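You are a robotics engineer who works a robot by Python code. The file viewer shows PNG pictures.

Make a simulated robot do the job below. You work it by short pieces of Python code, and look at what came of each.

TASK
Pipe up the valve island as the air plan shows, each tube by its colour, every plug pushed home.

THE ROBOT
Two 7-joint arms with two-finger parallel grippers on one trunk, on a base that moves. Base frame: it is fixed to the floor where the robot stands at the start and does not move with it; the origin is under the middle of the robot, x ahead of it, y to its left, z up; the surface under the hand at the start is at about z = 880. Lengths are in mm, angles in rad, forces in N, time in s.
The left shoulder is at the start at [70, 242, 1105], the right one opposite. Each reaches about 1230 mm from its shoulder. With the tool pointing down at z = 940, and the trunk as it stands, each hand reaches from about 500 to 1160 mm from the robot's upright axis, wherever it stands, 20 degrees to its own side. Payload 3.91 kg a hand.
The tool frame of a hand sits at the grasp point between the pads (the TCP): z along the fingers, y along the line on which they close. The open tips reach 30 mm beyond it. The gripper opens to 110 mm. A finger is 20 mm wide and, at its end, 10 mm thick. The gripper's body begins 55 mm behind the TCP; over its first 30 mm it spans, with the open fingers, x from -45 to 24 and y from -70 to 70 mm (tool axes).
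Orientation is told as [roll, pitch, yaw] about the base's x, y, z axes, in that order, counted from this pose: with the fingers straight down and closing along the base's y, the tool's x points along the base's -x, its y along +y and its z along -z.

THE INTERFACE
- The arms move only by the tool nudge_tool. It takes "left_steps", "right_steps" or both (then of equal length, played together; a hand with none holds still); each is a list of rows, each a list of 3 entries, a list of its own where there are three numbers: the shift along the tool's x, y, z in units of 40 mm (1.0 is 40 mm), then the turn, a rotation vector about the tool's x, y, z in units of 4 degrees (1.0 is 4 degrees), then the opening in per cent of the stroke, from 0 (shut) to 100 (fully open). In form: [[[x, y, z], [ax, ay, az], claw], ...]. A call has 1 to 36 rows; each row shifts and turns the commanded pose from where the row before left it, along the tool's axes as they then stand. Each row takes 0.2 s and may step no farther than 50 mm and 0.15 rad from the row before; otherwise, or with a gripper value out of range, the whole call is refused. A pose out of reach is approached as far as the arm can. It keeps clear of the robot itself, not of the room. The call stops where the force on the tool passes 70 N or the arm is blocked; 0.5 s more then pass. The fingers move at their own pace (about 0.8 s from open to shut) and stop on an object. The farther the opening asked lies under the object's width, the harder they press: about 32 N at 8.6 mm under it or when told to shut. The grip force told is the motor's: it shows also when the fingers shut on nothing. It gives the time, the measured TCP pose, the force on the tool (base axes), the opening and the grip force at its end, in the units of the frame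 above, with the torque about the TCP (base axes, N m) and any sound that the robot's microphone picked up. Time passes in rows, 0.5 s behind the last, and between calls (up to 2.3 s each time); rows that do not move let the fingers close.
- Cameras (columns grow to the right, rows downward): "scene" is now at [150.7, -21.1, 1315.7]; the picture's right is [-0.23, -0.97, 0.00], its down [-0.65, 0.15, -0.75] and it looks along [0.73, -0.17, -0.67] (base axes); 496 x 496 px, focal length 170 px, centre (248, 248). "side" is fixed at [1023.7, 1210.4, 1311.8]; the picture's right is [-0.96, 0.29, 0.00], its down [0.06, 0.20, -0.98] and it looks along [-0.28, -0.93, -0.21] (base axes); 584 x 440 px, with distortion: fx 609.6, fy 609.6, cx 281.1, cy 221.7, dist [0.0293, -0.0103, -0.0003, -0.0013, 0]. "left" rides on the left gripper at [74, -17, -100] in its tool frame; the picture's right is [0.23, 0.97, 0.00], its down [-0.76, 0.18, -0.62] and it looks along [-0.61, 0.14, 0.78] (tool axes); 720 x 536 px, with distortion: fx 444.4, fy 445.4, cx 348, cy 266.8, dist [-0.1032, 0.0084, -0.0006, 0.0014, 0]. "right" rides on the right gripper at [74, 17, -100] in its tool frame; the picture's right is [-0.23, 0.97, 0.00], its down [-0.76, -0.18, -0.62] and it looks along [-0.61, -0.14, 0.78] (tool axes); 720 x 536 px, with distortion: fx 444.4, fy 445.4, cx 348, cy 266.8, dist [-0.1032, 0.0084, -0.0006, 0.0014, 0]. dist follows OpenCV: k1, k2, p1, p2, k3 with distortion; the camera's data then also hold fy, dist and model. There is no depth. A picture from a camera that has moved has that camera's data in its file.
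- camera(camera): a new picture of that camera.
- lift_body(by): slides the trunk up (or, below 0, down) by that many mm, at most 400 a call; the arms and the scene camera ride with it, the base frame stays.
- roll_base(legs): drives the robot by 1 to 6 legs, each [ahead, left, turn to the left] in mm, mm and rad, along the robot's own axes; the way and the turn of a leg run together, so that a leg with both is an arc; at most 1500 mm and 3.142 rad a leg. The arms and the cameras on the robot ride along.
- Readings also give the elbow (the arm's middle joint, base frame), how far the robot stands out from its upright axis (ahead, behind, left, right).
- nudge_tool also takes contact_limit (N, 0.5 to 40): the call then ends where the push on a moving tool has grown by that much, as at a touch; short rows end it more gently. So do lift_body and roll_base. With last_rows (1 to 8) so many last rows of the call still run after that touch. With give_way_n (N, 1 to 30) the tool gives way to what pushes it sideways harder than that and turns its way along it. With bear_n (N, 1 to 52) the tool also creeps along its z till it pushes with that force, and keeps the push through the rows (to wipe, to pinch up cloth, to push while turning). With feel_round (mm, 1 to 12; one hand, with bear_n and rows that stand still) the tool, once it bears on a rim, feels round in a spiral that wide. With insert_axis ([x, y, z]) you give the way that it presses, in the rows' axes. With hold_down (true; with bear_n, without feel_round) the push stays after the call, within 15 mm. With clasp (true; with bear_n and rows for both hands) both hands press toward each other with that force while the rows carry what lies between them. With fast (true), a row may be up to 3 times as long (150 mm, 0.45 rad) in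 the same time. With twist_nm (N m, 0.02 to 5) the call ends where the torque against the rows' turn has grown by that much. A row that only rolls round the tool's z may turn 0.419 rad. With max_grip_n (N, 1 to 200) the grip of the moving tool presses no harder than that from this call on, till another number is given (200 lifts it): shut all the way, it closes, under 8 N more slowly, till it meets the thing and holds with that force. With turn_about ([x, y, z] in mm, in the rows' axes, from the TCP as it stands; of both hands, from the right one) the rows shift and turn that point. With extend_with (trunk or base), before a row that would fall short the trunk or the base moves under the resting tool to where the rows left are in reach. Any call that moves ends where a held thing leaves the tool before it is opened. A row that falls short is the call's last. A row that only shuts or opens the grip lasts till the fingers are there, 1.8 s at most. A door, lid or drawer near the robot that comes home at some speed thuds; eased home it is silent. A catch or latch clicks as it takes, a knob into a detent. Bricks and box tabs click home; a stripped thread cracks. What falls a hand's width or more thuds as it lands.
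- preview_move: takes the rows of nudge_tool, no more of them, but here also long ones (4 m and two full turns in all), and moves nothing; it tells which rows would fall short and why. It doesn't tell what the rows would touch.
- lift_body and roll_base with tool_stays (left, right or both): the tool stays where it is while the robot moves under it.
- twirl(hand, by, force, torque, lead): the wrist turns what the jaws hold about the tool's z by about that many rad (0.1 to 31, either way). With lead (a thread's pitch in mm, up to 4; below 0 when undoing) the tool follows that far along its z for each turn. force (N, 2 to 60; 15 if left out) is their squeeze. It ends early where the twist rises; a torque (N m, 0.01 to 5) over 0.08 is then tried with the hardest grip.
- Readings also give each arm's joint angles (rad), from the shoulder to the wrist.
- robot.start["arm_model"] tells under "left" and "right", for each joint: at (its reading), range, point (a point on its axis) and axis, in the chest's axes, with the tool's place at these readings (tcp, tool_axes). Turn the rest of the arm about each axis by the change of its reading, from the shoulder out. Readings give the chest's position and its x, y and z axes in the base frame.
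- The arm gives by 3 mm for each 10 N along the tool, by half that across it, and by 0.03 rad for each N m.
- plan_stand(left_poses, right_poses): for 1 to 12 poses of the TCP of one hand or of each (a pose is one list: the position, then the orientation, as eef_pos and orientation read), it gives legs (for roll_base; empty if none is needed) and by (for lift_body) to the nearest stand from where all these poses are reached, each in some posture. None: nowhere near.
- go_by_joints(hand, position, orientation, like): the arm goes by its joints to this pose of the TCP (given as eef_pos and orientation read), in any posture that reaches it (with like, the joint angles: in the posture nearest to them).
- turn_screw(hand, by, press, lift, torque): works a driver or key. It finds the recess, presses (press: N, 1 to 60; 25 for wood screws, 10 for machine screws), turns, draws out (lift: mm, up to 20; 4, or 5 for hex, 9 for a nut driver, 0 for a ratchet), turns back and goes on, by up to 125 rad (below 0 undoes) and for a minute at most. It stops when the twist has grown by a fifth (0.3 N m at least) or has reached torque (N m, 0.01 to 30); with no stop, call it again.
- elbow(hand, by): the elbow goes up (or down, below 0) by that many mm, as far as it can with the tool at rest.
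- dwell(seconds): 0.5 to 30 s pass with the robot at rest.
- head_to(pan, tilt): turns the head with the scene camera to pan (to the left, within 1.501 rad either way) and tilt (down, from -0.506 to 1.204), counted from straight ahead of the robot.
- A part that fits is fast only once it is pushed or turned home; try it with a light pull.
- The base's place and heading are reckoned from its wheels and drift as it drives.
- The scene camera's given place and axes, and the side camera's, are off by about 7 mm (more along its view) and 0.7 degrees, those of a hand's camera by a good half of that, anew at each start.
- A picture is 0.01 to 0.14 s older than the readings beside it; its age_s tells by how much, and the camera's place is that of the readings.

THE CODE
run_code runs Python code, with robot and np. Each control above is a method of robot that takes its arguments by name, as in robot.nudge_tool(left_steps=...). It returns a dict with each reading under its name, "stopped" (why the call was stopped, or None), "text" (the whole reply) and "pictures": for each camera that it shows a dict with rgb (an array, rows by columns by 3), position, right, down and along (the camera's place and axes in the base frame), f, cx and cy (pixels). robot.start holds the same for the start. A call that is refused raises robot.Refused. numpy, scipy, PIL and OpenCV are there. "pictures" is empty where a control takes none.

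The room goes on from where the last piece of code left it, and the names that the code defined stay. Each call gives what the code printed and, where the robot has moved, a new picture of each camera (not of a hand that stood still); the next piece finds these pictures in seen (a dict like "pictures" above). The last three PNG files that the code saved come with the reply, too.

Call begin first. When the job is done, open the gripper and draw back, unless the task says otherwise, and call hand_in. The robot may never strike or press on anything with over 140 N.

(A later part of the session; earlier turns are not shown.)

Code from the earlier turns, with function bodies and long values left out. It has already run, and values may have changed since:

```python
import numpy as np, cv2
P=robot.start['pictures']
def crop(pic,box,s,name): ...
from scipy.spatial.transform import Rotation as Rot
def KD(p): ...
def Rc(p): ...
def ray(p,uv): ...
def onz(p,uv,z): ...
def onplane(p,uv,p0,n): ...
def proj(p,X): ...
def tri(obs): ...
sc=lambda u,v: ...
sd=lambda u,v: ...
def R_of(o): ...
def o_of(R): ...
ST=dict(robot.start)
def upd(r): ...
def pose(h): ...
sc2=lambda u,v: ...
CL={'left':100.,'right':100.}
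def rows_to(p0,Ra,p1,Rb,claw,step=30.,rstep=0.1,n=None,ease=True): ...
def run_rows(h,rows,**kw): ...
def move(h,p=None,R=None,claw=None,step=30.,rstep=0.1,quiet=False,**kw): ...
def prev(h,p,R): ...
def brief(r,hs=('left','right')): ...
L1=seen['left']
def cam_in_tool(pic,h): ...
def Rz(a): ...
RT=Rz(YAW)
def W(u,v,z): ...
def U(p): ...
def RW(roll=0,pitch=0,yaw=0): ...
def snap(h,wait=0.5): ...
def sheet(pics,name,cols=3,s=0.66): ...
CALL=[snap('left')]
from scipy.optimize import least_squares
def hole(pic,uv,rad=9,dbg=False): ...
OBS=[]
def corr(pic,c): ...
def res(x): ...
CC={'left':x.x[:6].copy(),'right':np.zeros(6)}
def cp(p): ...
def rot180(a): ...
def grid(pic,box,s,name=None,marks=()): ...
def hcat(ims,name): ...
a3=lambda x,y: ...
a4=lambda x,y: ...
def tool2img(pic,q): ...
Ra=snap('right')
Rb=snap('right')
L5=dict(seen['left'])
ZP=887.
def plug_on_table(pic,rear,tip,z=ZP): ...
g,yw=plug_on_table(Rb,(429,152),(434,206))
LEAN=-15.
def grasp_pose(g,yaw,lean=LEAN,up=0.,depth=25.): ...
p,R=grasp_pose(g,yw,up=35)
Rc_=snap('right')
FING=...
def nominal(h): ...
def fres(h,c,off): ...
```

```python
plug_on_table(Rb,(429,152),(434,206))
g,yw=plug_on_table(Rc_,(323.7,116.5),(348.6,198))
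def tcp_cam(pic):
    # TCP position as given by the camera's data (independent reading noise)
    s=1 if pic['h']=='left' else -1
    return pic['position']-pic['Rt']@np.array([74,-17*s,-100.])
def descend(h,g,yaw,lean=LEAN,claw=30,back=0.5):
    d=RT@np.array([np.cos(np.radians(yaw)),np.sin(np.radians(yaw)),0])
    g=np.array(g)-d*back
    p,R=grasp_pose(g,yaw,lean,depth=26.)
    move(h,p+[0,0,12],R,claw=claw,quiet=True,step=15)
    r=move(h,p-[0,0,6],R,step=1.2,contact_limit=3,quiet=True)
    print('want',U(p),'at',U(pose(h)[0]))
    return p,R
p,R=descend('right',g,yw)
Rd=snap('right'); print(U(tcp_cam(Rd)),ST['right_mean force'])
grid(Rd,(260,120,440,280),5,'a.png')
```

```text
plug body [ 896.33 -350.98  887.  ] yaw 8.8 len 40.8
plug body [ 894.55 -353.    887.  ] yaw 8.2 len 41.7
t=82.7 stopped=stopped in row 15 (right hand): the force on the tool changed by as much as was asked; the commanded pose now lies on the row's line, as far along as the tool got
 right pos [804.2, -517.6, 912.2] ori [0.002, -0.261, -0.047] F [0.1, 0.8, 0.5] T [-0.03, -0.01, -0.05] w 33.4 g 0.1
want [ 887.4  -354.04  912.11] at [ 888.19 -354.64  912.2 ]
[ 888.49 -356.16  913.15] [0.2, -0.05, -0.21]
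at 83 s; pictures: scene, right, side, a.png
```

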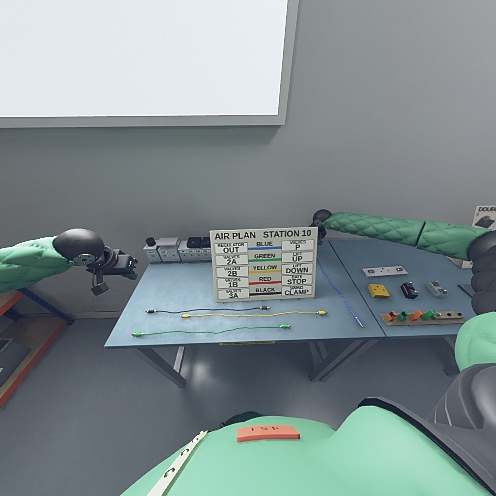

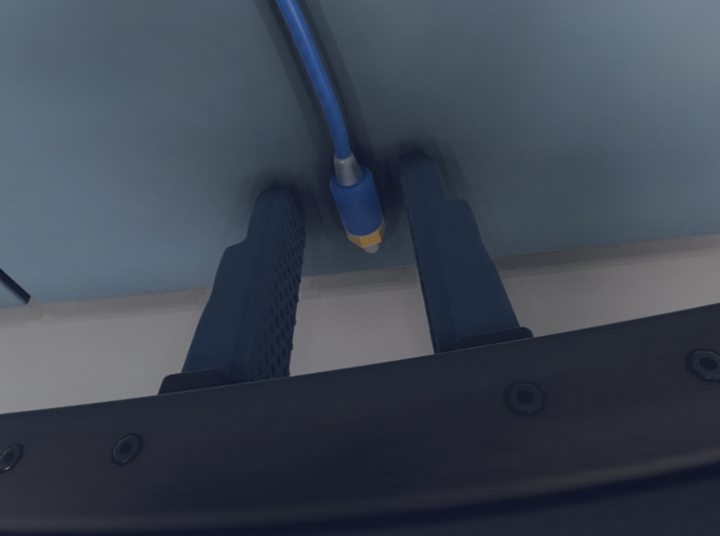

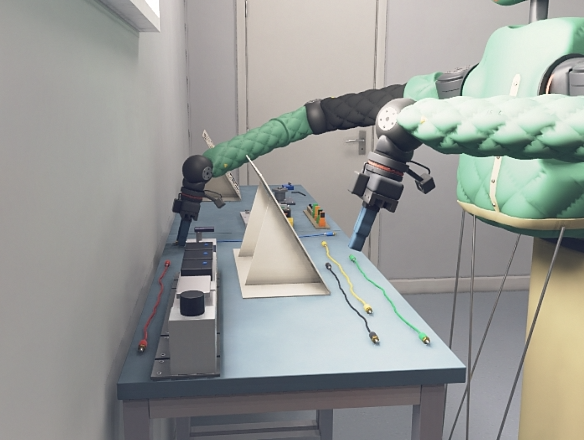

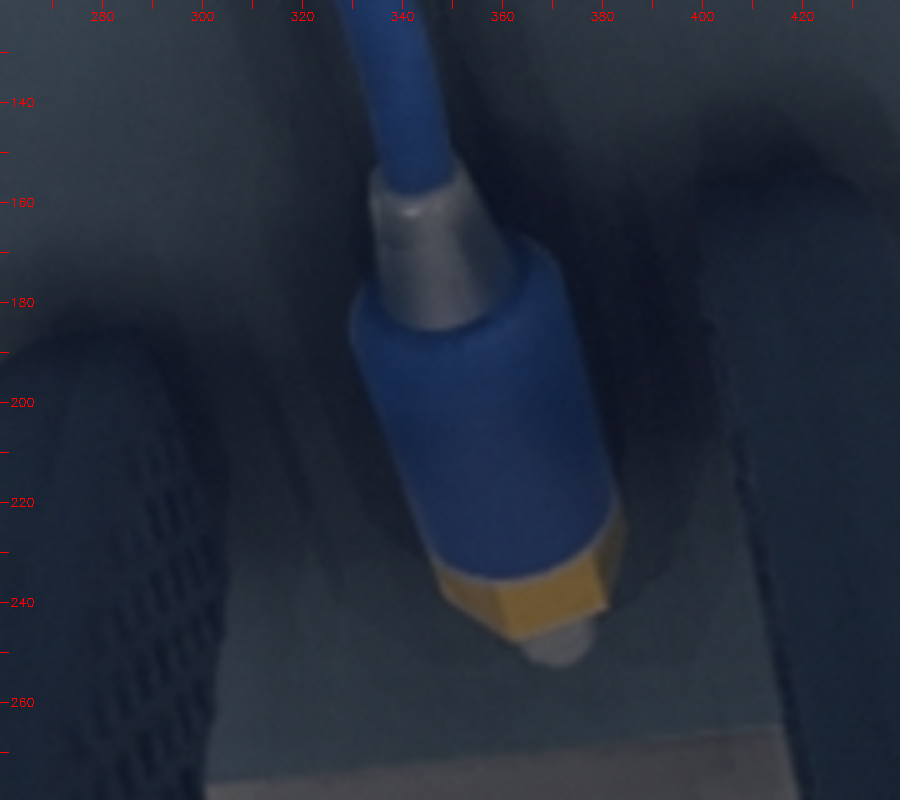

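```python
def tcam(h): return corr(nominal(h),CC[h])
def plug_in_tool_on_table(pic,rear,tip,gap=0.3):
    n=pic['Rt'].T@np.array([0,0,1.])
    p0=np.array([10,0,30.])+n*(7-gap)
    a=onplane(tcam(pic['h']),rear,p0,n);b=onplane(tcam(pic['h']),tip,p0,n)
    d=(b-a)/np.linalg.norm(b-a)
    print('rear',a,'tipc',b,'len %.1f'%np.linalg.norm(b-a),'body mid',a+(b-a)*18.5/41,'yaw %.1f'%np.degrees(np.arctan2(d[1],-d[0])))
    return a,b
plug_in_tool_on_table(Rd,(342.3,153.5),(370.3,245))
def rel(h,d,claw=None,n=1,hold=0,**kw):
    # shift by d (table frame) from the commanded pose
    if claw is not None: CL[h]=claw
    R=pose(h)[1]; s=R.T@(RT@np.array(d,float))/40/n
    rows=[[list(map(float,s)),[0,0,0],float(CL[h])]]*n+[[[0,0,0],[0,0,0],float(CL[h])]]*hold
    return run_rows(h,rows,**kw)
def grip(h,claw,n=4,**kw):
    CL[h]=claw
    r=run_rows(h,[[[0,0,0],[0,0,0],float(claw)]]*n,**kw); brief(r,[h]); return r
rel('right',[0,0.8,0.2])
grip('right',0,max_grip_n=12)
grip('right',0,max_grip_n=200)
Re=snap('right')
brief(rel('right',[-10,0,40],n=5),['right'])
Rf=snap('right')
hcat([grid(Re,(290,130,420,280),5),grid(Rf,(290,130,420,280),5)],'a.png')
```

```text
rear [20.04  2.54 20.39] tipc [-20.67   2.49  31.26] len 42.1 body mid [ 1.67  2.52 25.3 ] yaw -0.1
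t=86.3 stopped=None
 right pos [803.3, -517.8, 911.6] ori [-0.004, -0.258, -0.047] F [0.0, 1.0, -1.5] T [-0.01, -0.02, -0.03] w 12.0 g 11.8
t=87.8 stopped=None
 right pos [805.4, -516.8, 912.0] ori [-0.001, -0.257, -0.046] F [0.3, 0.6, 0.1] T [0.03, 0.0, -0.02] w 11.1 g 30.4
t=89.9 stopped=None
 right pos [792.1, -515.3, 951.7] ori [-0.001, -0.257, -0.046] F [0.2, 0.1, -0.1] T [0.0, -0.02, 0.04] w 11.1 g 31.0
at 90 s; pictures: scene, right, side, a.png
```

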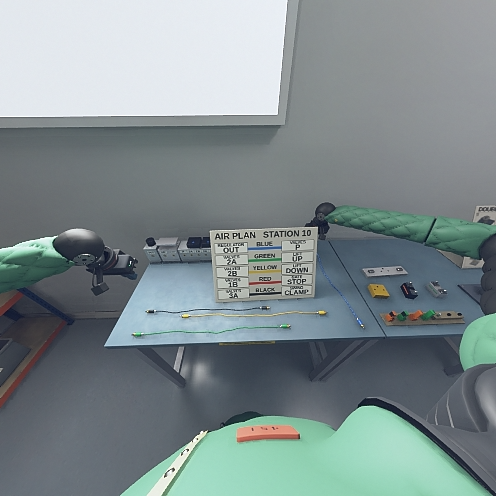

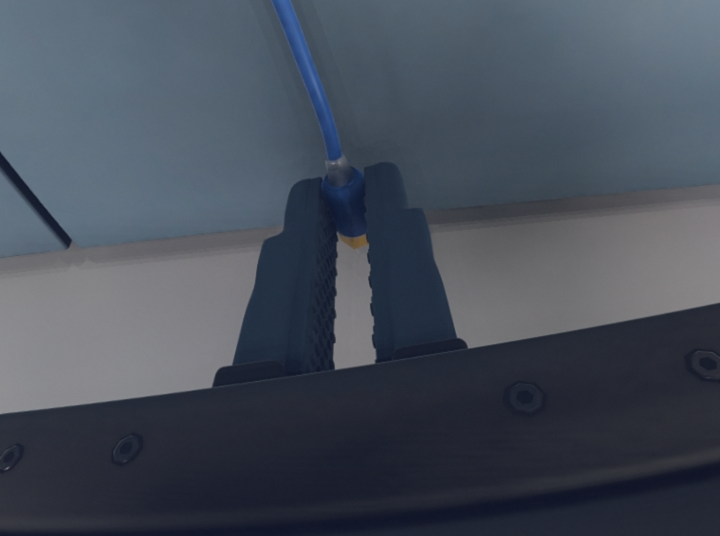

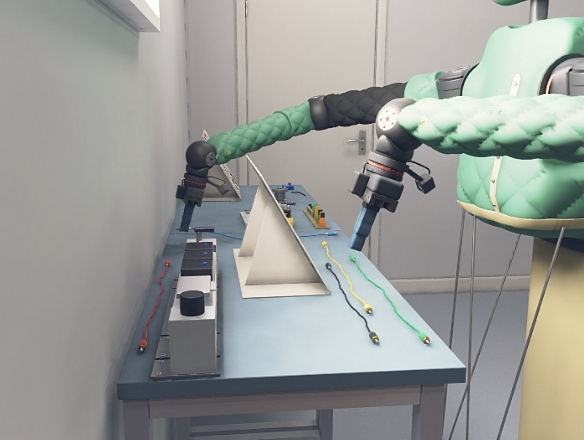

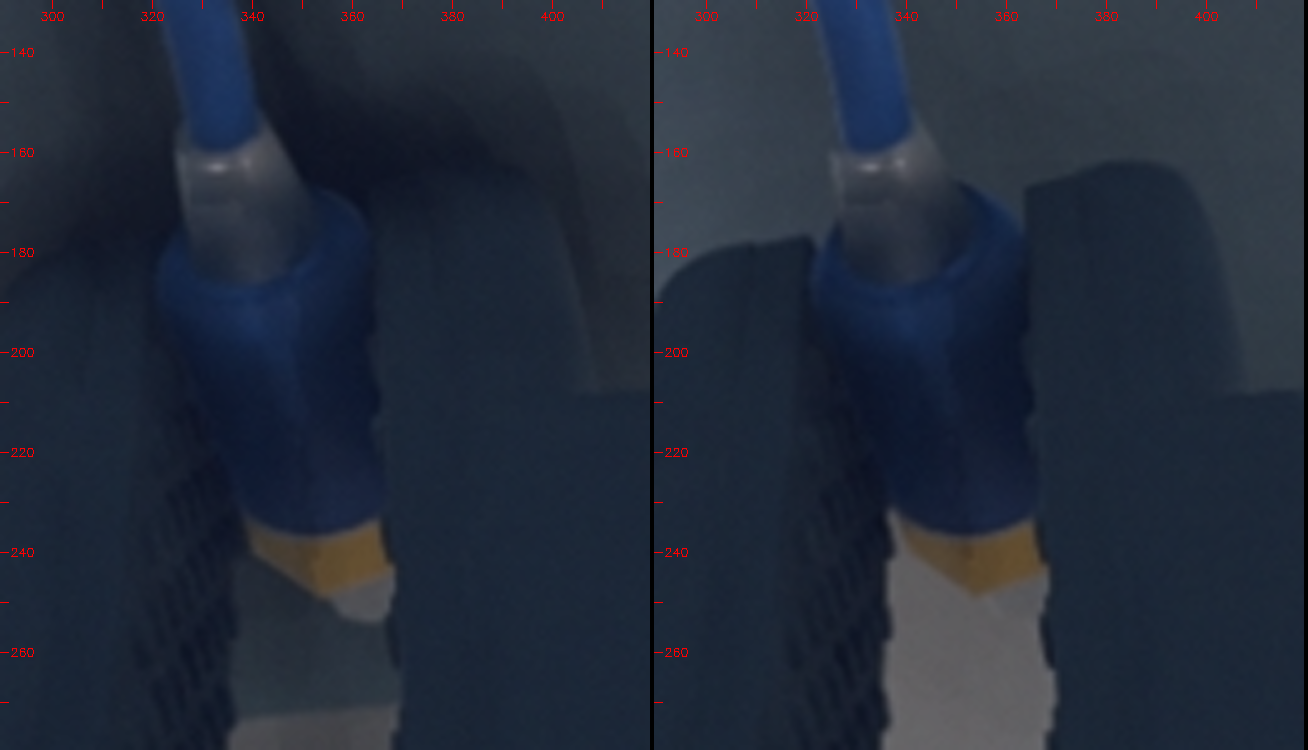

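```python
def path(h,wps,step=20.,rstep=0.08,quiet=False,**kw):
    p0,Ra=pose(h); rows=[]
    for p,R in wps:
        if R is None:R=Ra
        rows+=rows_to(p0,Ra,p,R,CL[h],step,rstep,ease=False); p0,Ra=np.array(p,float),R
    r=run_rows(h,rows,**kw)
    if not quiet or r.get('stopped'): brief(r,[h]); print(' table frame',U(pose(h)[0]),'elbow',U(ST[h+'_elbow']),ST[h+'_joint angles'])
    return r
Rg=RW(0,-15,5)
path('right',[(W(840,-385,1040),Rg),(W(780,-410,1150),None),(W(660,-430,1270),None),(W(560,-430,1330),None),(W(530,-430,1420),None)])
```

```text
t=98.0 stopped=None
 right pos [437.9, -520.2, 1419.6] ori [0.0, -0.264, -0.106] F [-0.4, -0.2, -0.2] T [0.01, -0.02, 0.02] w 11.1 g 30.8
 table frame [ 529.11 -427.09 1419.6 ] elbow [ 211.36 -756.67 1324.6 ] [1.752, 1.634, -1.007, 2.269, -1.269, 1.944, -2.353]
at 98 s; pictures: scene, right, side
```

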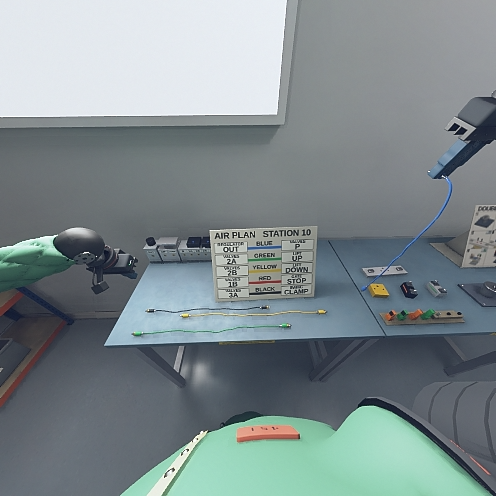

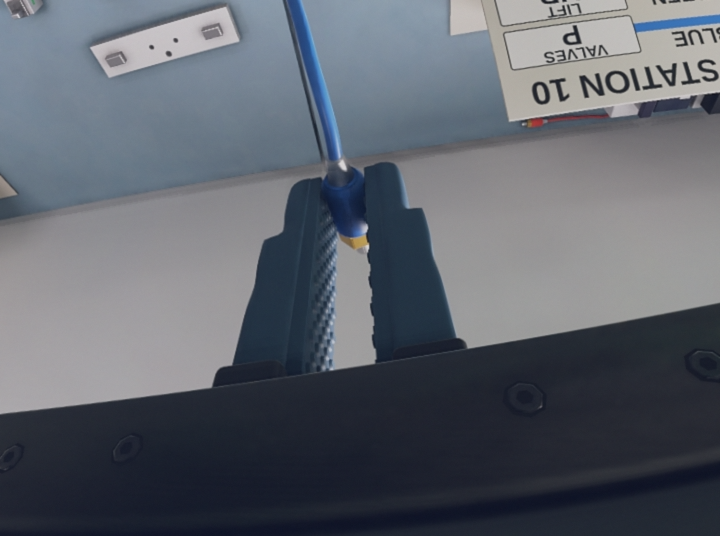

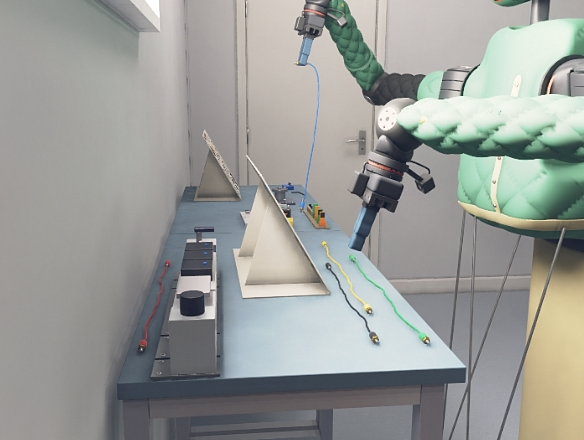

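```python
move('left',W(560,290,1040),RW(0,-40,-45),claw=100,quiet=True)
Pa=snap('left')
move('left',W(660,290,1050),RW(0,-40,-80),claw=100)
Pb=snap('left')
sheet([Pa,Pb],'a.png',2,1)
print(U(ST['left_elbow']),ST['left_joint angles'])
```

```text
t=106.2 stopped=None
 left pos [702.9, 157.5, 1049.4] ori [-0.011, -0.7, -1.588] F [0.2, -0.4, 0.9] T [0.02, 0.01, 0.0] w 110.0 g 0.1
[ 254.11  735.09 1239.7 ] [1.351, 0.99, -1.508, 1.965, 1.887, -0.958, -0.782]
at 107 s; pictures: scene, left, side, a.png
```

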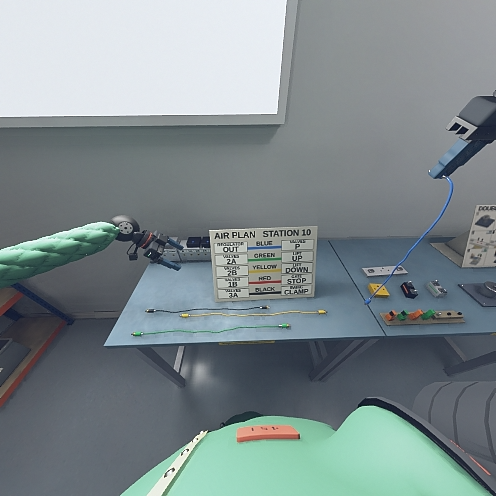

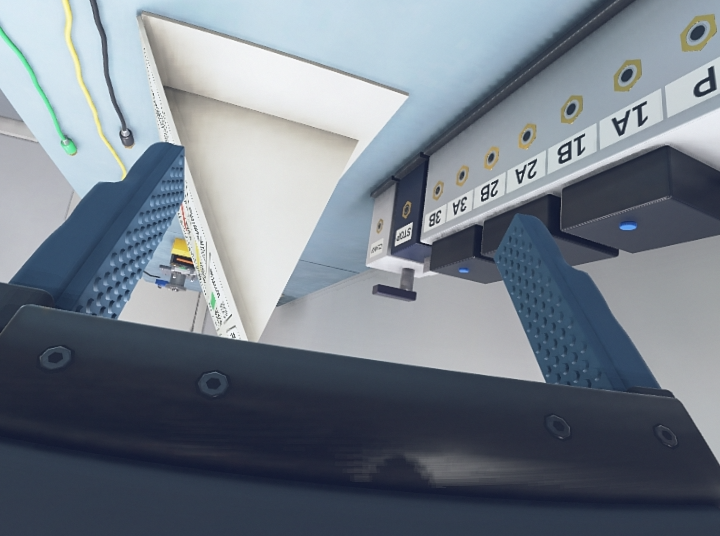

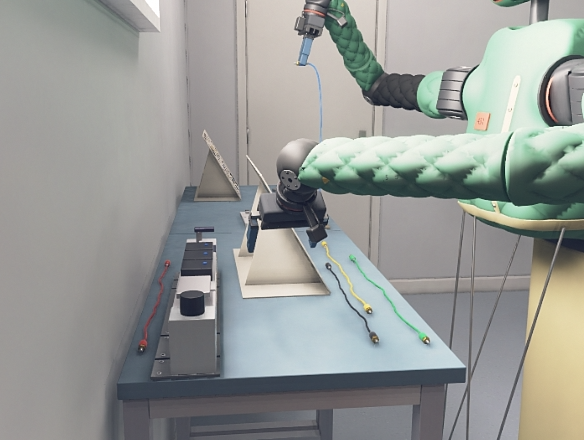

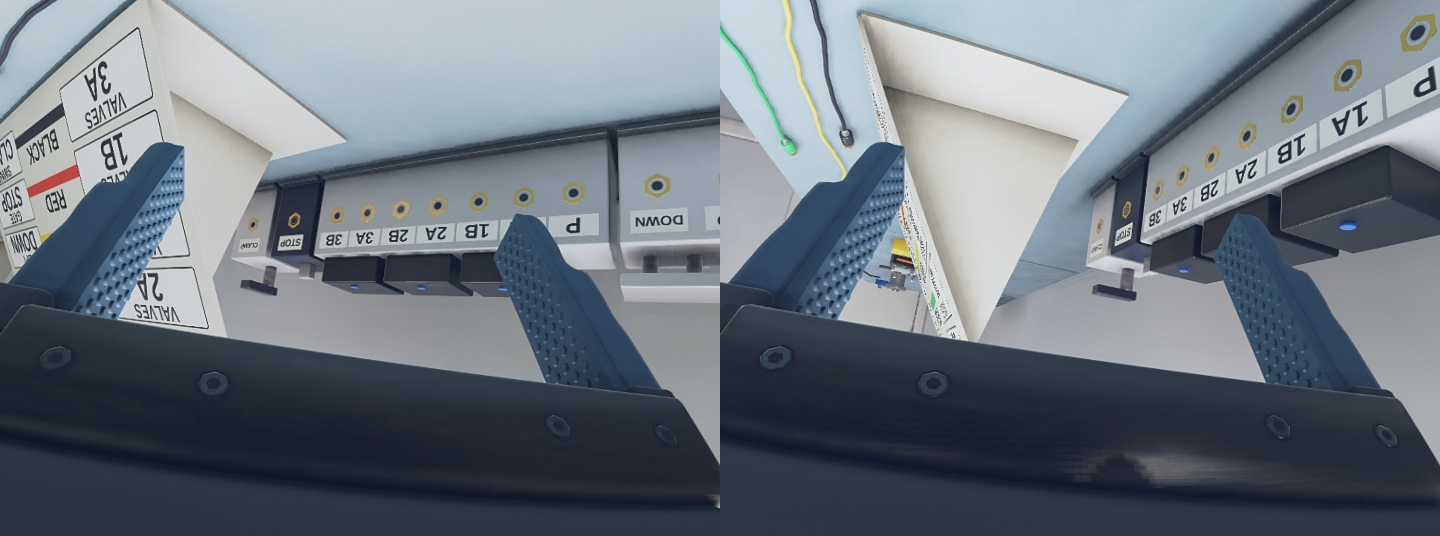

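```python
CALL+= [Pa,Pb]
print(len(CALL))
more={9:{'3B':(139,103),'3A':(192,112),'2B':(246,123),'2A':(299,133),'1B':(351,144),'1A':(402,155),'P':(451,166),'DOWN':(520,181),'UP':(572,194),'OUT':(639,211)},
10:{'2B':(359,150),'2A':(410,161),'1B':(458,172),'1A':(505,182),'P':(549,192),'DOWN':(610,207),'UP':(655,218)},
11:{'CLAMP':(253,225),'STOP':(294,221),'3B':(337,215),'3A':(368,212),'2B':(401,209),'2A':(438,205),'1B':(479,201),'1A':(524,197),'P':(573,192),'DOWN':(657,185)},
12:{'CLAMP':(380,226),'STOP':(407,210),'3B':(439,190),'3A':(463,176),'2B':(492,158),'2A':(528,136),'1B':(572,109),'1A':(628,75),'P':(699,33)}}
for i,m in more.items():
    for n,uv in m.items():
        q=hole(CALL[i],uv,3)
        if q is None or np.linalg.norm(q-uv)>2.5: print('manual',i,n); q=np.array(uv,float)
        OBS.append((i,n,q))
names=['OUT','UP','DOWN','P','1A','1B','2A','2B','3A','3B','STOP','CLAMP']
def corr2(pic,c,d):
    q=corr(pic,c); q['position']=q['position']+d[:3]
    q['right'],q['down'],q['along']=Rc(q)@Rot.from_rotvec(d[3:]).as_matrix(); return q
def portsX(a):
    u0,ang,z0=a[:3]; return {n:W(u0+ang*(v-250),v,z0) for n,v in zip(names,a[3:])}
NV=len(CALL)
def res2(x):
    c=x[:6];off=x[6];a=x[7:22];d=x[22:].reshape(-1,6);X=portsX(a)
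    cams=[corr2(CALL[i],c,d[i]) for i in range(NV)]
    out=[(proj(cams[i],X[n])-q)/0.3 for i,n,q in OBS]
    return np.concatenate(out+[fres('left',c,off)/1.0,c[:3]/3,c[3:]/0.007,d[:,:3].ravel()/0.4,d[:,3:].ravel()/0.001])
a0=[788,0,928,470,409,365,310,274,238,202,166,130,94,40,-14]
y=least_squares(res2,np.concatenate([CC['left'],[1.8],a0,np.zeros(NV*6)]),x_scale='jac',loss='soft_l1',f_scale=2)
print(y.x[:3],np.degrees(y.x[3:6]),y.x[6],'rms',np.sqrt(np.mean((y.fun[:2*len(OBS)]*.3)**2)))
print(y.x[7:22],np.degrees(y.x[8])); print(np.round(fres('left',y.x[:6],y.x[6]),1))
d=y.x[22:].reshape(-1,6); print(np.hstack([d[:,:3],np.degrees(d[:,3:])]))
CC['left']=y.x[:6].copy(); PORT=portsX(y.x[7:22])
for n,a,b in [('base BL',(346,139),(408,95)),('gusset back',(273,154),(358,140)),('gusset front',(172,92),(164,87)),('swing arm front top',(241,289),(372,293)),('swing arm back top',(277,296),(416,301))]:
    X,e=tri([(cp(Pa),a),(cp(Pb),b)]); print(n,U(X),e)
print('base FL',U(onz(cp(Pb),(140,12),883)))
for uv in [(153,0),(175,120),(228,335)]: print('edge',U(onplane(cp(Pa),uv,W(0,137,0),W(0,1,0))))
for uv in [(141,15),(200,215),(246,338)]: print('edge',U(onplane(cp(Pb),uv,W(0,137,0),W(0,1,0))))
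```

```text
13
manual 12 STOP
[-1.53 -0.16 -0.37] [-0.41  0.11 -0.51] 1.1861918689522275 rms 0.13793528472364885
[787.72  -0.   927.5  471.85 410.58 366.39 312.22 276.09 239.97 203.79
 167.8  131.58  95.42  37.72 -27.64] -0.13009062051847328
[-0.2 -0.1 -1.6  2.6  0.9 -1.1 -0.5 -0.9  0.3  0.2  0.  -0.9 -0.9  0.4]
[[ 1.09  0.23  0.08 -0.02  0.06 -0.02]
 [ 0.29  0.55  0.05 -0.05  0.02 -0.02]
 [ 0.39  0.64 -0.92 -0.   -0.04 -0.06]
 [ 0.02 -0.13 -0.81  0.02 -0.04 -0.04]
 [-0.35  0.07  0.27 -0.04  0.01 -0.  ]
 [-0.71 -0.87  0.09  0.02 -0.01  0.03]
 [ 0.14 -0.23  1.22  0.    0.05  0.07]
 [-0.77  0.07  0.06  0.02 -0.04  0.02]
 [ 0.23  0.42  0.45 -0.01  0.03 -0.03]
 [-0.22  0.16 -0.01  0.02 -0.02 -0.05]
 [-0.05  0.11 -0.59 -0.01 -0.06  0.  ]
 [-0.27 -0.83  0.17 -0.01  0.01  0.14]
 [ 0.3  -0.53 -0.11  0.02  0.01 -0.02]]
base BL [731.47 140.77 882.14] [0.6, 0.6]
gusset back [722.02  62.77 886.62] [0.1, 0.1]
gusset front [570.94 140.76 934.5 ] [0.4, 0.4]
swing arm front top [ 788.34  -23.36 1003.68] [0.8, 0.8]
swing arm back top [ 834.71  -12.07 1003.15] [0.6, 0.6]
base FL [541.42 135.13 883.  ]
edge [545.84 137.   887.82]
edge [579.13 137.   947.64]
edge [ 648.84  137.   1062.12]
edge [543.18 137.   886.34]
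edge [ 609.88  137.   1006.9 ]
edge [ 650.69  137.   1073.52]
at 107 s; pictures: none, as the robot has not moved
```

```python
L1['h']='left'
print('orig base BL',U(onz(cp(L1),(50,155),882)),U(onz(cp(CALL[8]),(62,78),882)))
def board_R(yaw_deg,a=25):
    B=RT@Rz(np.radians(yaw_deg)); s=B@np.array([.5,0,.866]); n=B@np.array([-.866,0,.5]); v=B@np.array([0,1.,0])
    z=-v*np.cos(np.radians(a))-s*np.sin(np.radians(a)); yv=-n; M=np.array([np.cross(yv,z),yv,z]).T
    u_,_,v_=np.linalg.svd(M); return u_@v_
Rbd=board_R(1.7)
prev('left',W(614,200,1040),Rbd)
move('left',W(630,200,1038),Rbd,claw=45)
Pc=snap('left')
```

```text
orig base BL [731.56 158.44 882.  ] [731.07 160.08 882.  ]
every row is in reach
t=109.0 stopped=None
 left pos [657.7, 76.5, 1037.9] ori [-0.928, -0.903, -0.923] F [1.2, -0.4, 0.4] T [0.01, -0.01, 0.03] w 49.4 g 0.1
at 110 s; pictures: scene, left, side
```

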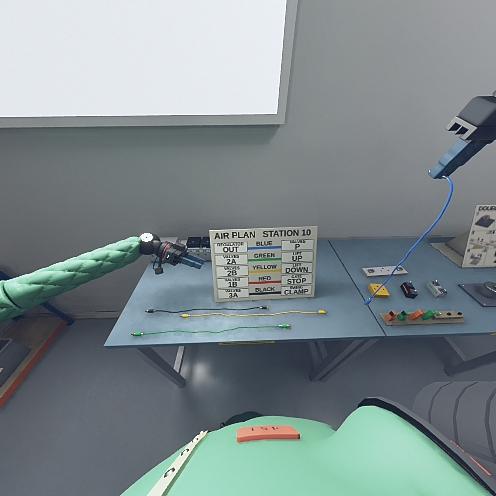

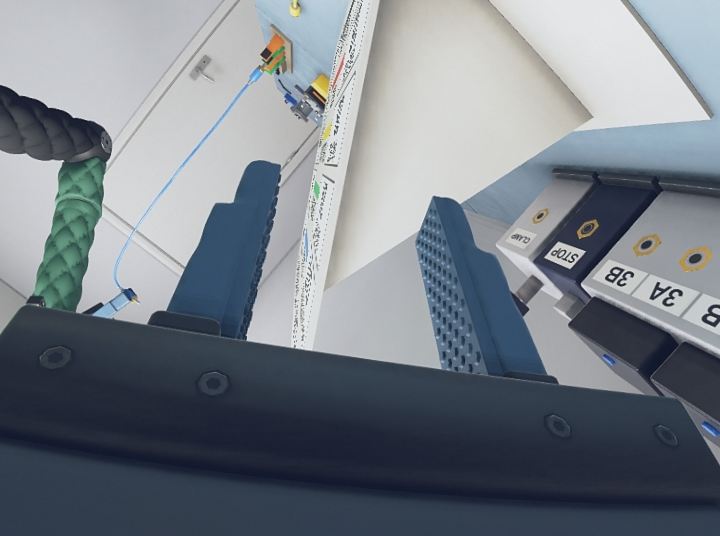

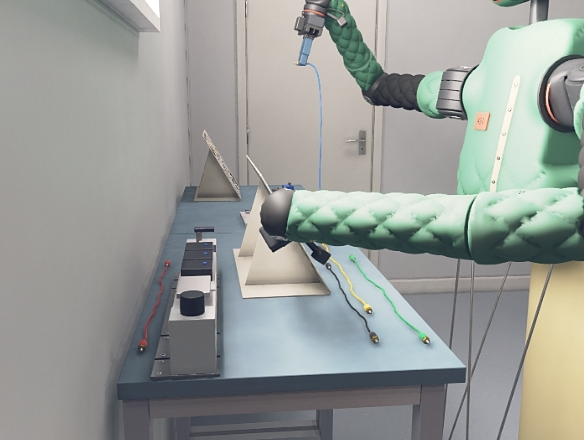

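```python
PLAN0={'BL':(731.3,159.3),'FL':(541.4,153.6),'yaw':1.7}
E=[onplane(cp(Pc),uv,W(0,138,0),W(0,1,0)) for uv in [(372,10),(335,195),(311,335)]]
for e in E: print(U(e), Pc['Rt'].T@(e-tcp_cam(Pc)))
e=U(E[1]); t=np.array([.5,0,.866]); e=e+t*(1012-e[2])/t[2]; e[1]=131
print(e)
r=move('left',W(*e),Rbd,step=10,contact_limit=3)
Pd=snap('left')
```

```text
[586.48 138.   963.32] [52.21 -3.56 94.57]
[ 623.22  138.   1027.73] [-15.3   -3.59  63.91]
[ 655.72  138.   1081.85] [-72.78  -2.2   37.84]
[ 614.14  131.   1012.  ]
t=113.2 stopped=None
 left pos [626.2, 10.1, 1012.6] ori [-0.934, -0.903, -0.916] F [-0.1, -0.2, 0.5] T [0.02, -0.01, 0.03] w 49.4 g 0.0
at 114 s; pictures: scene, left, side
```

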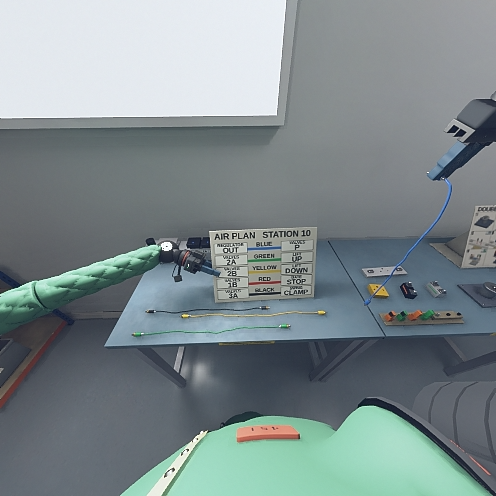

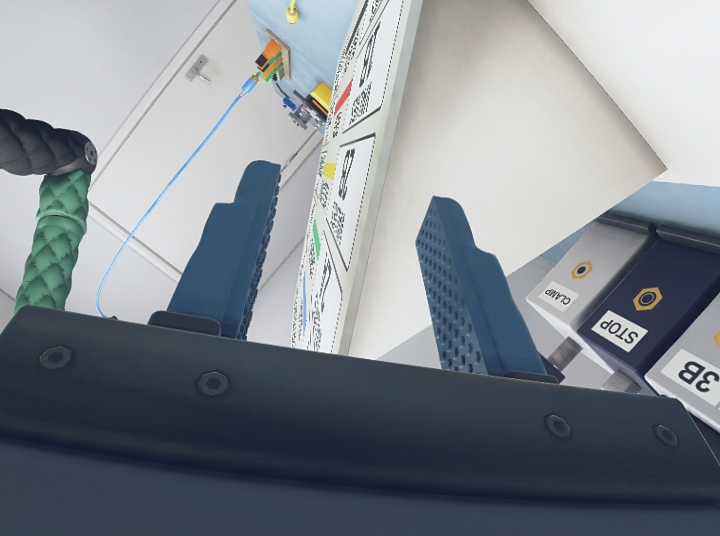

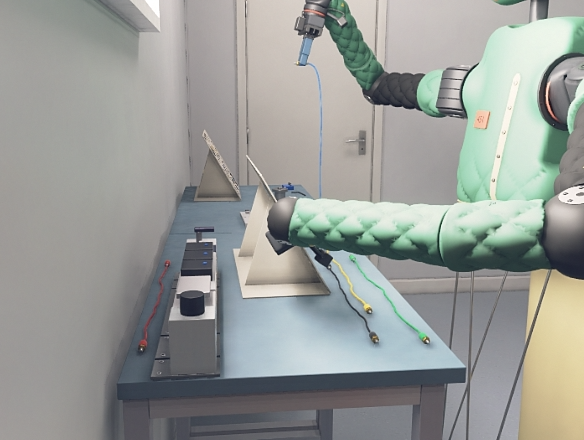

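```python
for uv in [(410,10),(366,220),(343,345)]:
    e=onplane(cp(Pd),uv,W(0,138,0),W(0,1,0)); print(U(e), Pd['Rt'].T@(e-tcp_cam(Pd)))
run_rows('left',[[[0,0,0],[0,0,0],float(c)] for c in (35,26,18,12,8,5,3,1)])
grip('left',0,max_grip_n=20)
print(ST['left_mean force'])
GP0=pose('left')
r=rel('left',[0,-40,0],n=8,contact_limit=10); brief(r,['left'])
```

```text
[580.47 138.   956.89] [62.25  0.02 20.19]
[ 606.8   138.   1002.39] [14.31  0.2  -1.37]
[ 625.46  138.   1032.81] [-18.24   1.23 -15.99]
t=118.2 stopped=None
 left pos [628.6, 10.7, 1013.3] ori [-0.94, -0.901, -0.907] F [0.9, 0.3, -0.1] T [-0.01, -0.09, 0.01] w 2.9 g 19.6
[0.06, -0.13, 0.15]
t=120.3 stopped=None
 left pos [619.1, -28.6, 1013.8] ori [-0.938, -0.901, -0.907] F [0.9, -0.8, -0.1] T [0.03, -0.1, 0.04] w 2.9 g 19.5
at 120 s; pictures: scene, left, side
```

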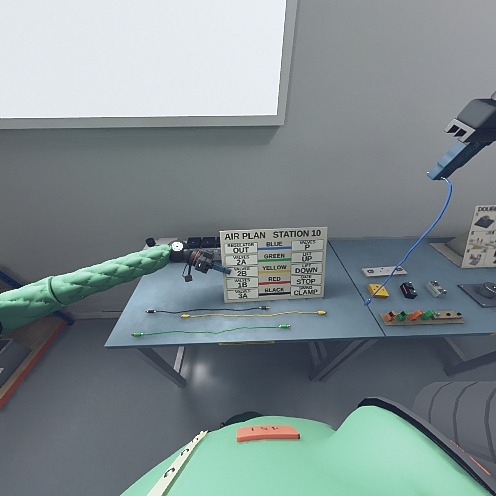

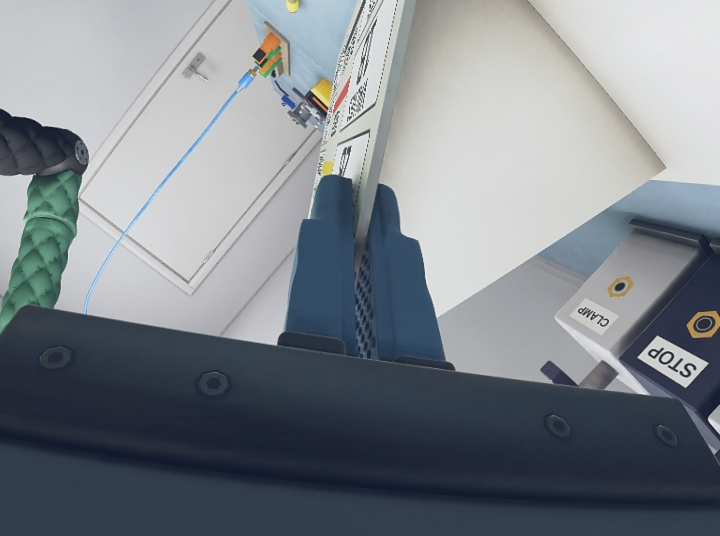

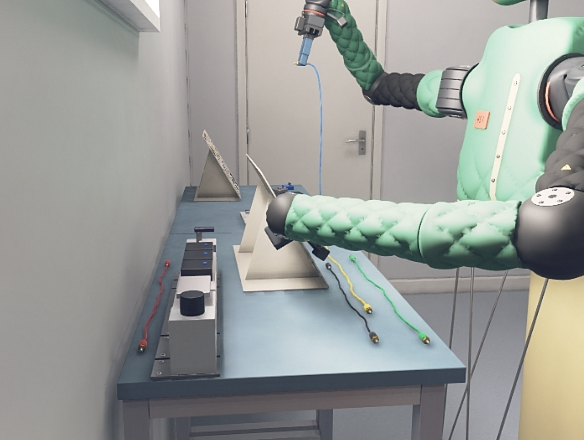

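```python
r=rel('left',[0,-145,0],n=29,contact_limit=10); brief(r,['left'])
if not r['stopped']:
    GP1=pose('left'); print(U(GP1[0]))
    grip('left',35,max_grip_n=200)
    move('left',GP1[0]-GP1[1][:,2]*70,quiet=True,step=15)
    move('left',W(600,420,1120),RW(0,-40,-60),claw=100)
```

```text
t=126.5 stopped=None
 left pos [589.3, -169.8, 1014.2] ori [-0.94, -0.902, -0.914] F [0.9, 0.5, -1.8] T [0.12, -0.04, 0.04] w 2.9 g 19.7
[ 610.87  -54.24 1014.2 ]
t=127.8 stopped=None
 left pos [588.8, -170.2, 1014.4] ori [-0.941, -0.9, -0.911] F [-0.3, -0.2, -0.5] T [0.02, 0.02, 0.02] w 39.0 g 0.1
t=134.4 stopped=None
 left pos [668.5, 299.8, 1119.3] ori [-0.003, -0.701, -1.235] F [0.8, 0.0, -0.6] T [-0.01, 0.02, 0.01] w 109.8 g 0.0
at 134 s; pictures: scene, left, side
```

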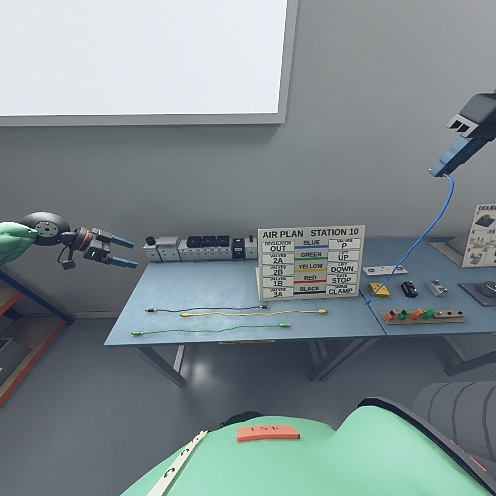

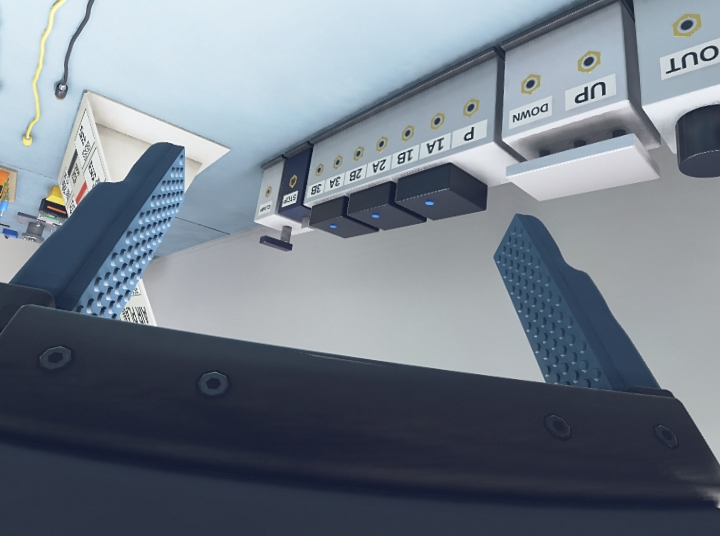

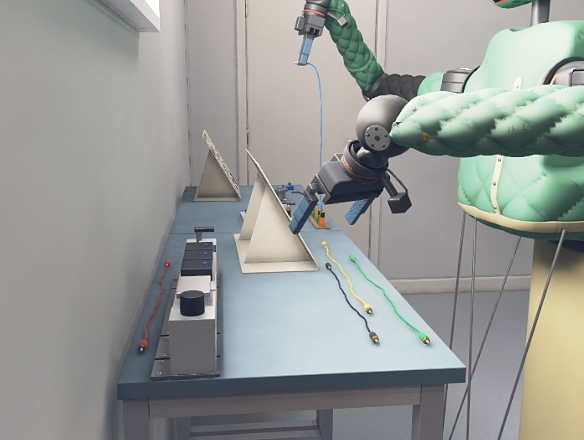

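```python
def cam_pose(h,C,target,px=(350,165),roll=0):
    # tool pose that puts the hand camera at C and shows target at pixel px (closing axis kept level)
    tc=tcam(h); o,dt=ray(tc,px); dw=np.array(target,float)-np.array(C,float); dw/=np.linalg.norm(dw)
    d=RT.T@dw; y0=np.degrees(np.arctan2(d[1],d[0])); p0=-(np.degrees(np.arccos(-d[2]))-26)
    s=least_squares(lambda a:RW(roll,a[0],a[1])@dt-dw,[p0,y0]).x
    R=RW(roll,s[0],s[1]); return np.array(C)-R@tc['position'],R,s
p,R,s=cam_pose('left',W(705,720,970),W(775,472,928)); print(U(p),s)
prev('left',p,R)
path('left',[(W(660,600,1080),R),(p,R)],step=25)
Rg=RW(0,-15,0)
p0,_=pose('right')
prev('right',W(540,60,1420),Rg)
```

```text
[744.6  600.59 975.57] [-56.11 -80.14]
every row is in reach
t=138.2 stopped=None
 left pos [845.5, 445.1, 973.5] ori [0.004, -0.978, -1.592] F [0.5, 0.0, -0.4] T [-0.02, 0.0, -0.01] w 109.8 g 0.1
 table frame [745.04 598.25 973.5 ] elbow [ 224.07  743.92 1209.1 ] [1.237, 1.033, -1.484, 1.278, 2.482, -1.243, -1.655]
every row is in reach
at 138 s; pictures: scene, left, side
```

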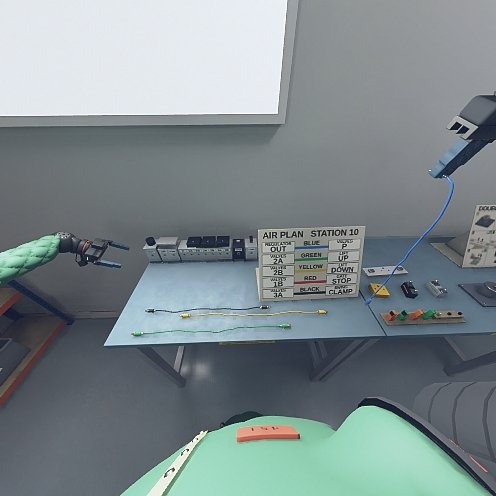

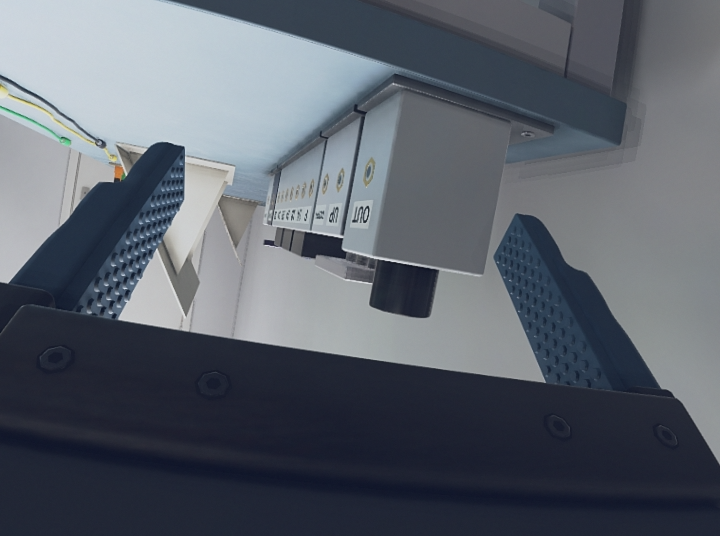

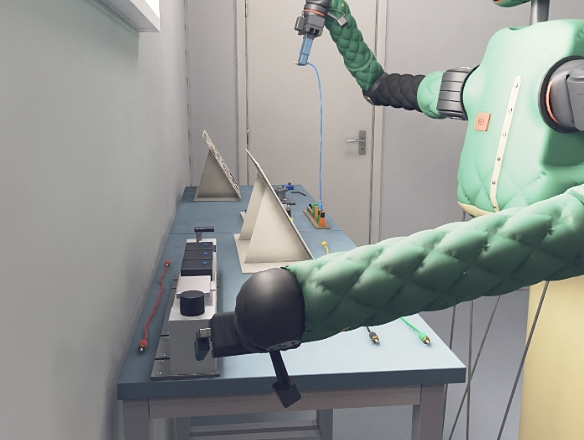

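```python
Lw=dict(seen['left']);Lw['h']='left'
print('knob top',U(onplane(cp(Lw),(400,315),W(0,455,0),W(0,1,0))),'block top',U(onplane(cp(Lw),(375,258),W(0,500,0),W(0,1,0))),'back',U(onplane(cp(Lw),(483,275),W(0,500,0),W(0,1,0))))
move('right',W(530,60,1420),Rg,step=22,quiet=True)
move('right',W(680,110,1415),Rg,step=15)
upd(robot.dwell(seconds=2))
print(U(ST['right_elbow']),ST['right_joint angles'])
```

```text
knob top [ 831.18  455.   1012.24] block top [789.28 500.   976.67] back [857.05 500.   975.86]
t=148.4 stopped=None
 right pos [688.4, -23.2, 1417.2] ori [0.0, -0.261, -0.195] F [-0.8, 0.3, -0.6] T [-0.01, 0.02, 0.0] w 11.1 g 30.9
[ 591.54 -391.32 1504.9 ] [1.993, 0.552, -1.48, 1.89, -1.398, 1.738, -1.595]
at 151 s; pictures: scene, right, side
```

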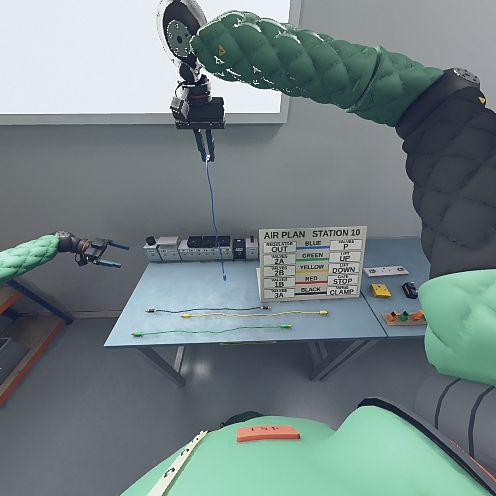

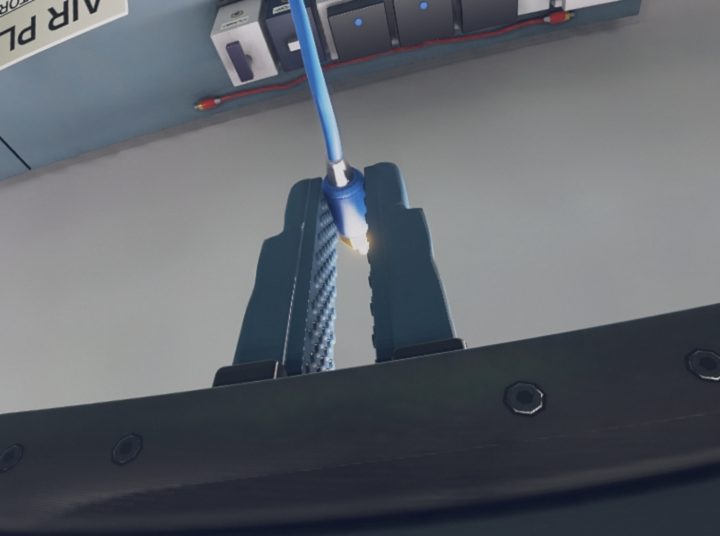

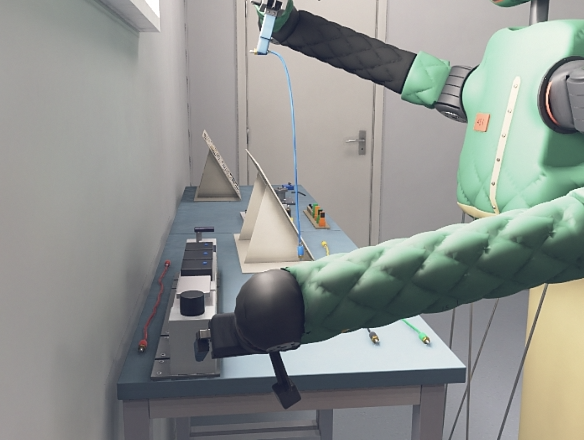

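```python
X,e=tri([(seen['scene'],(224,279)),(seen['side'],(301,257))]); print(U(X),e)
wp=[(W(690,135,1355),Rg),(W(695,210,1310),None),(W(700,310,1220),None),(W(705,400,1100),None),(W(710,445,1010),None)]
for p_,_ in wp[-1:]: prev('right',p_,Rg)
path('right',wp,step=15)
Rh=snap('right')
```

```text
[595.63  94.64 950.58] [0.3, 0.3]
every row is in reach
t=161.5 stopped=None
 right pos [780.1, 300.7, 1007.7] ori [0.0, -0.261, -0.195] F [0.1, 0.7, -0.2] T [-0.02, -0.04, -0.03] w 11.1 g 30.4
 table frame [ 708.39  444.03 1007.7 ] elbow [ 630.79  -55.05 1302.8 ] [1.574, -0.061, -1.78, 1.363, -1.799, 1.377, -1.47]
at 162 s; pictures: scene, right, side
```

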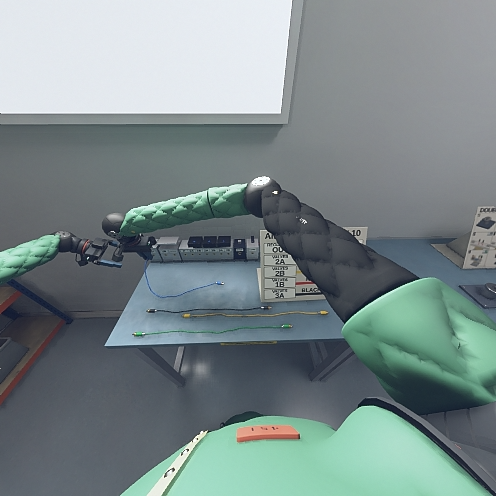

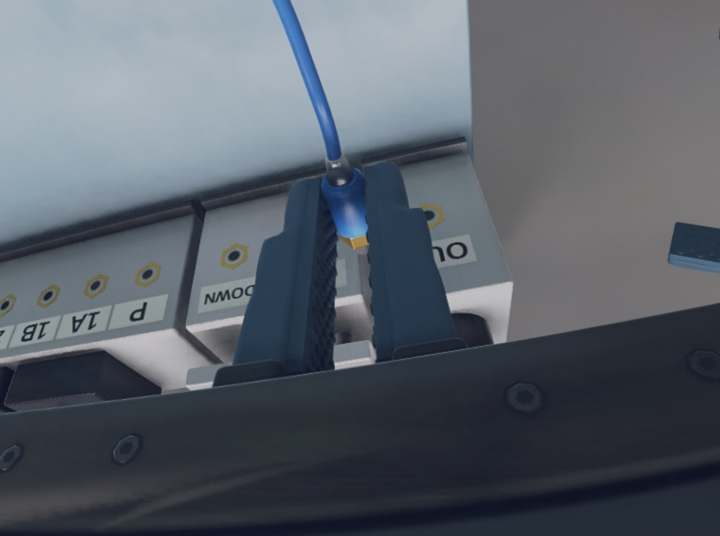

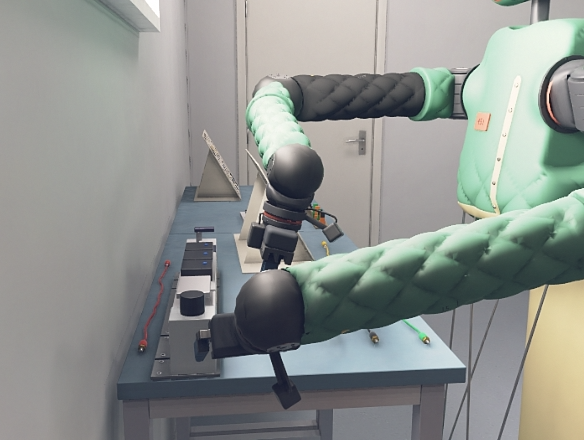

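```python
def port_res(pic,ns,rad=5):
    out=[]
    for n in ns:
        uv=proj(cp(pic),PORT[n]); q=hole(pic,uv,rad) if 5<uv[0]<715 and 5<uv[1]<330 else None
        if q is not None: out.append((n,q)); print(n,uv,q-uv,U(onplane(cp(pic),q,PORT[n],RT[:,0]))-U(PORT[n]))
    return out
OBSR=[(Rh,port_res(Rh,['DOWN','P','1A','1B'],10))]
TIP=np.array([-23.8,0,32.1])
Rins=RW(0,-15,0)
def ins_pose(n,standoff,off=(0,0),tip=None,R=None):
    tip=TIP if tip is None else tip; R=Rins if R is None else R
    return PORT[n]+RT@np.array([-standoff,off[0],off[1]])-R@tip
move('right',ins_pose('OUT',25),Rins,step=12,quiet=True)
move('right',ins_pose('OUT',12),Rins,step=5,contact_limit=4)
Ri=snap('right');Li=snap('left',0)
OBSR.append((Ri,port_res(Ri,['UP','DOWN','P'],10)))
hcat([grid(Ri,(290,130,420,320),4,marks=[proj(cp(Ri),PORT['OUT'])]),grid(Li,(260,110,400,240),6,marks=[proj(cp(Li),PORT['OUT']),proj(cp(Li),PORT['OUT']-12*RT[:,0])])],'a.png')
```

```text
DOWN [234.83 251.29] [-1.26  4.11] [ 0.   -0.48  2.75]
P [149.45 269.67] [-2.44  4.13] [ 0.   -1.01  2.7 ]
1A [ 97.98 280.92] [-3.04  4.15] [ 0.   -1.36  2.71]
1B [ 50.95 291.33] [-3.39  4.06] [ 0.   -1.64  2.67]
t=165.2 stopped=None
 right pos [819.1, 321.3, 953.0] ori [-0.001, -0.259, -0.189] F [0.6, 0.9, 0.3] T [0.0, -0.03, -0.04] w 11.1 g 31.1
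UP [225.41 294.  ] [-3.4   7.67] [ 0.   -1.12  3.44]
DOWN [131.88 311.35] [-5.11  7.66] [-0.   -1.7   3.47]
P [ 34.09 329.42] [-6.61  7.46] [-0.   -2.56  3.5 ]
at 166 s; pictures: scene, right, side, a.png
```

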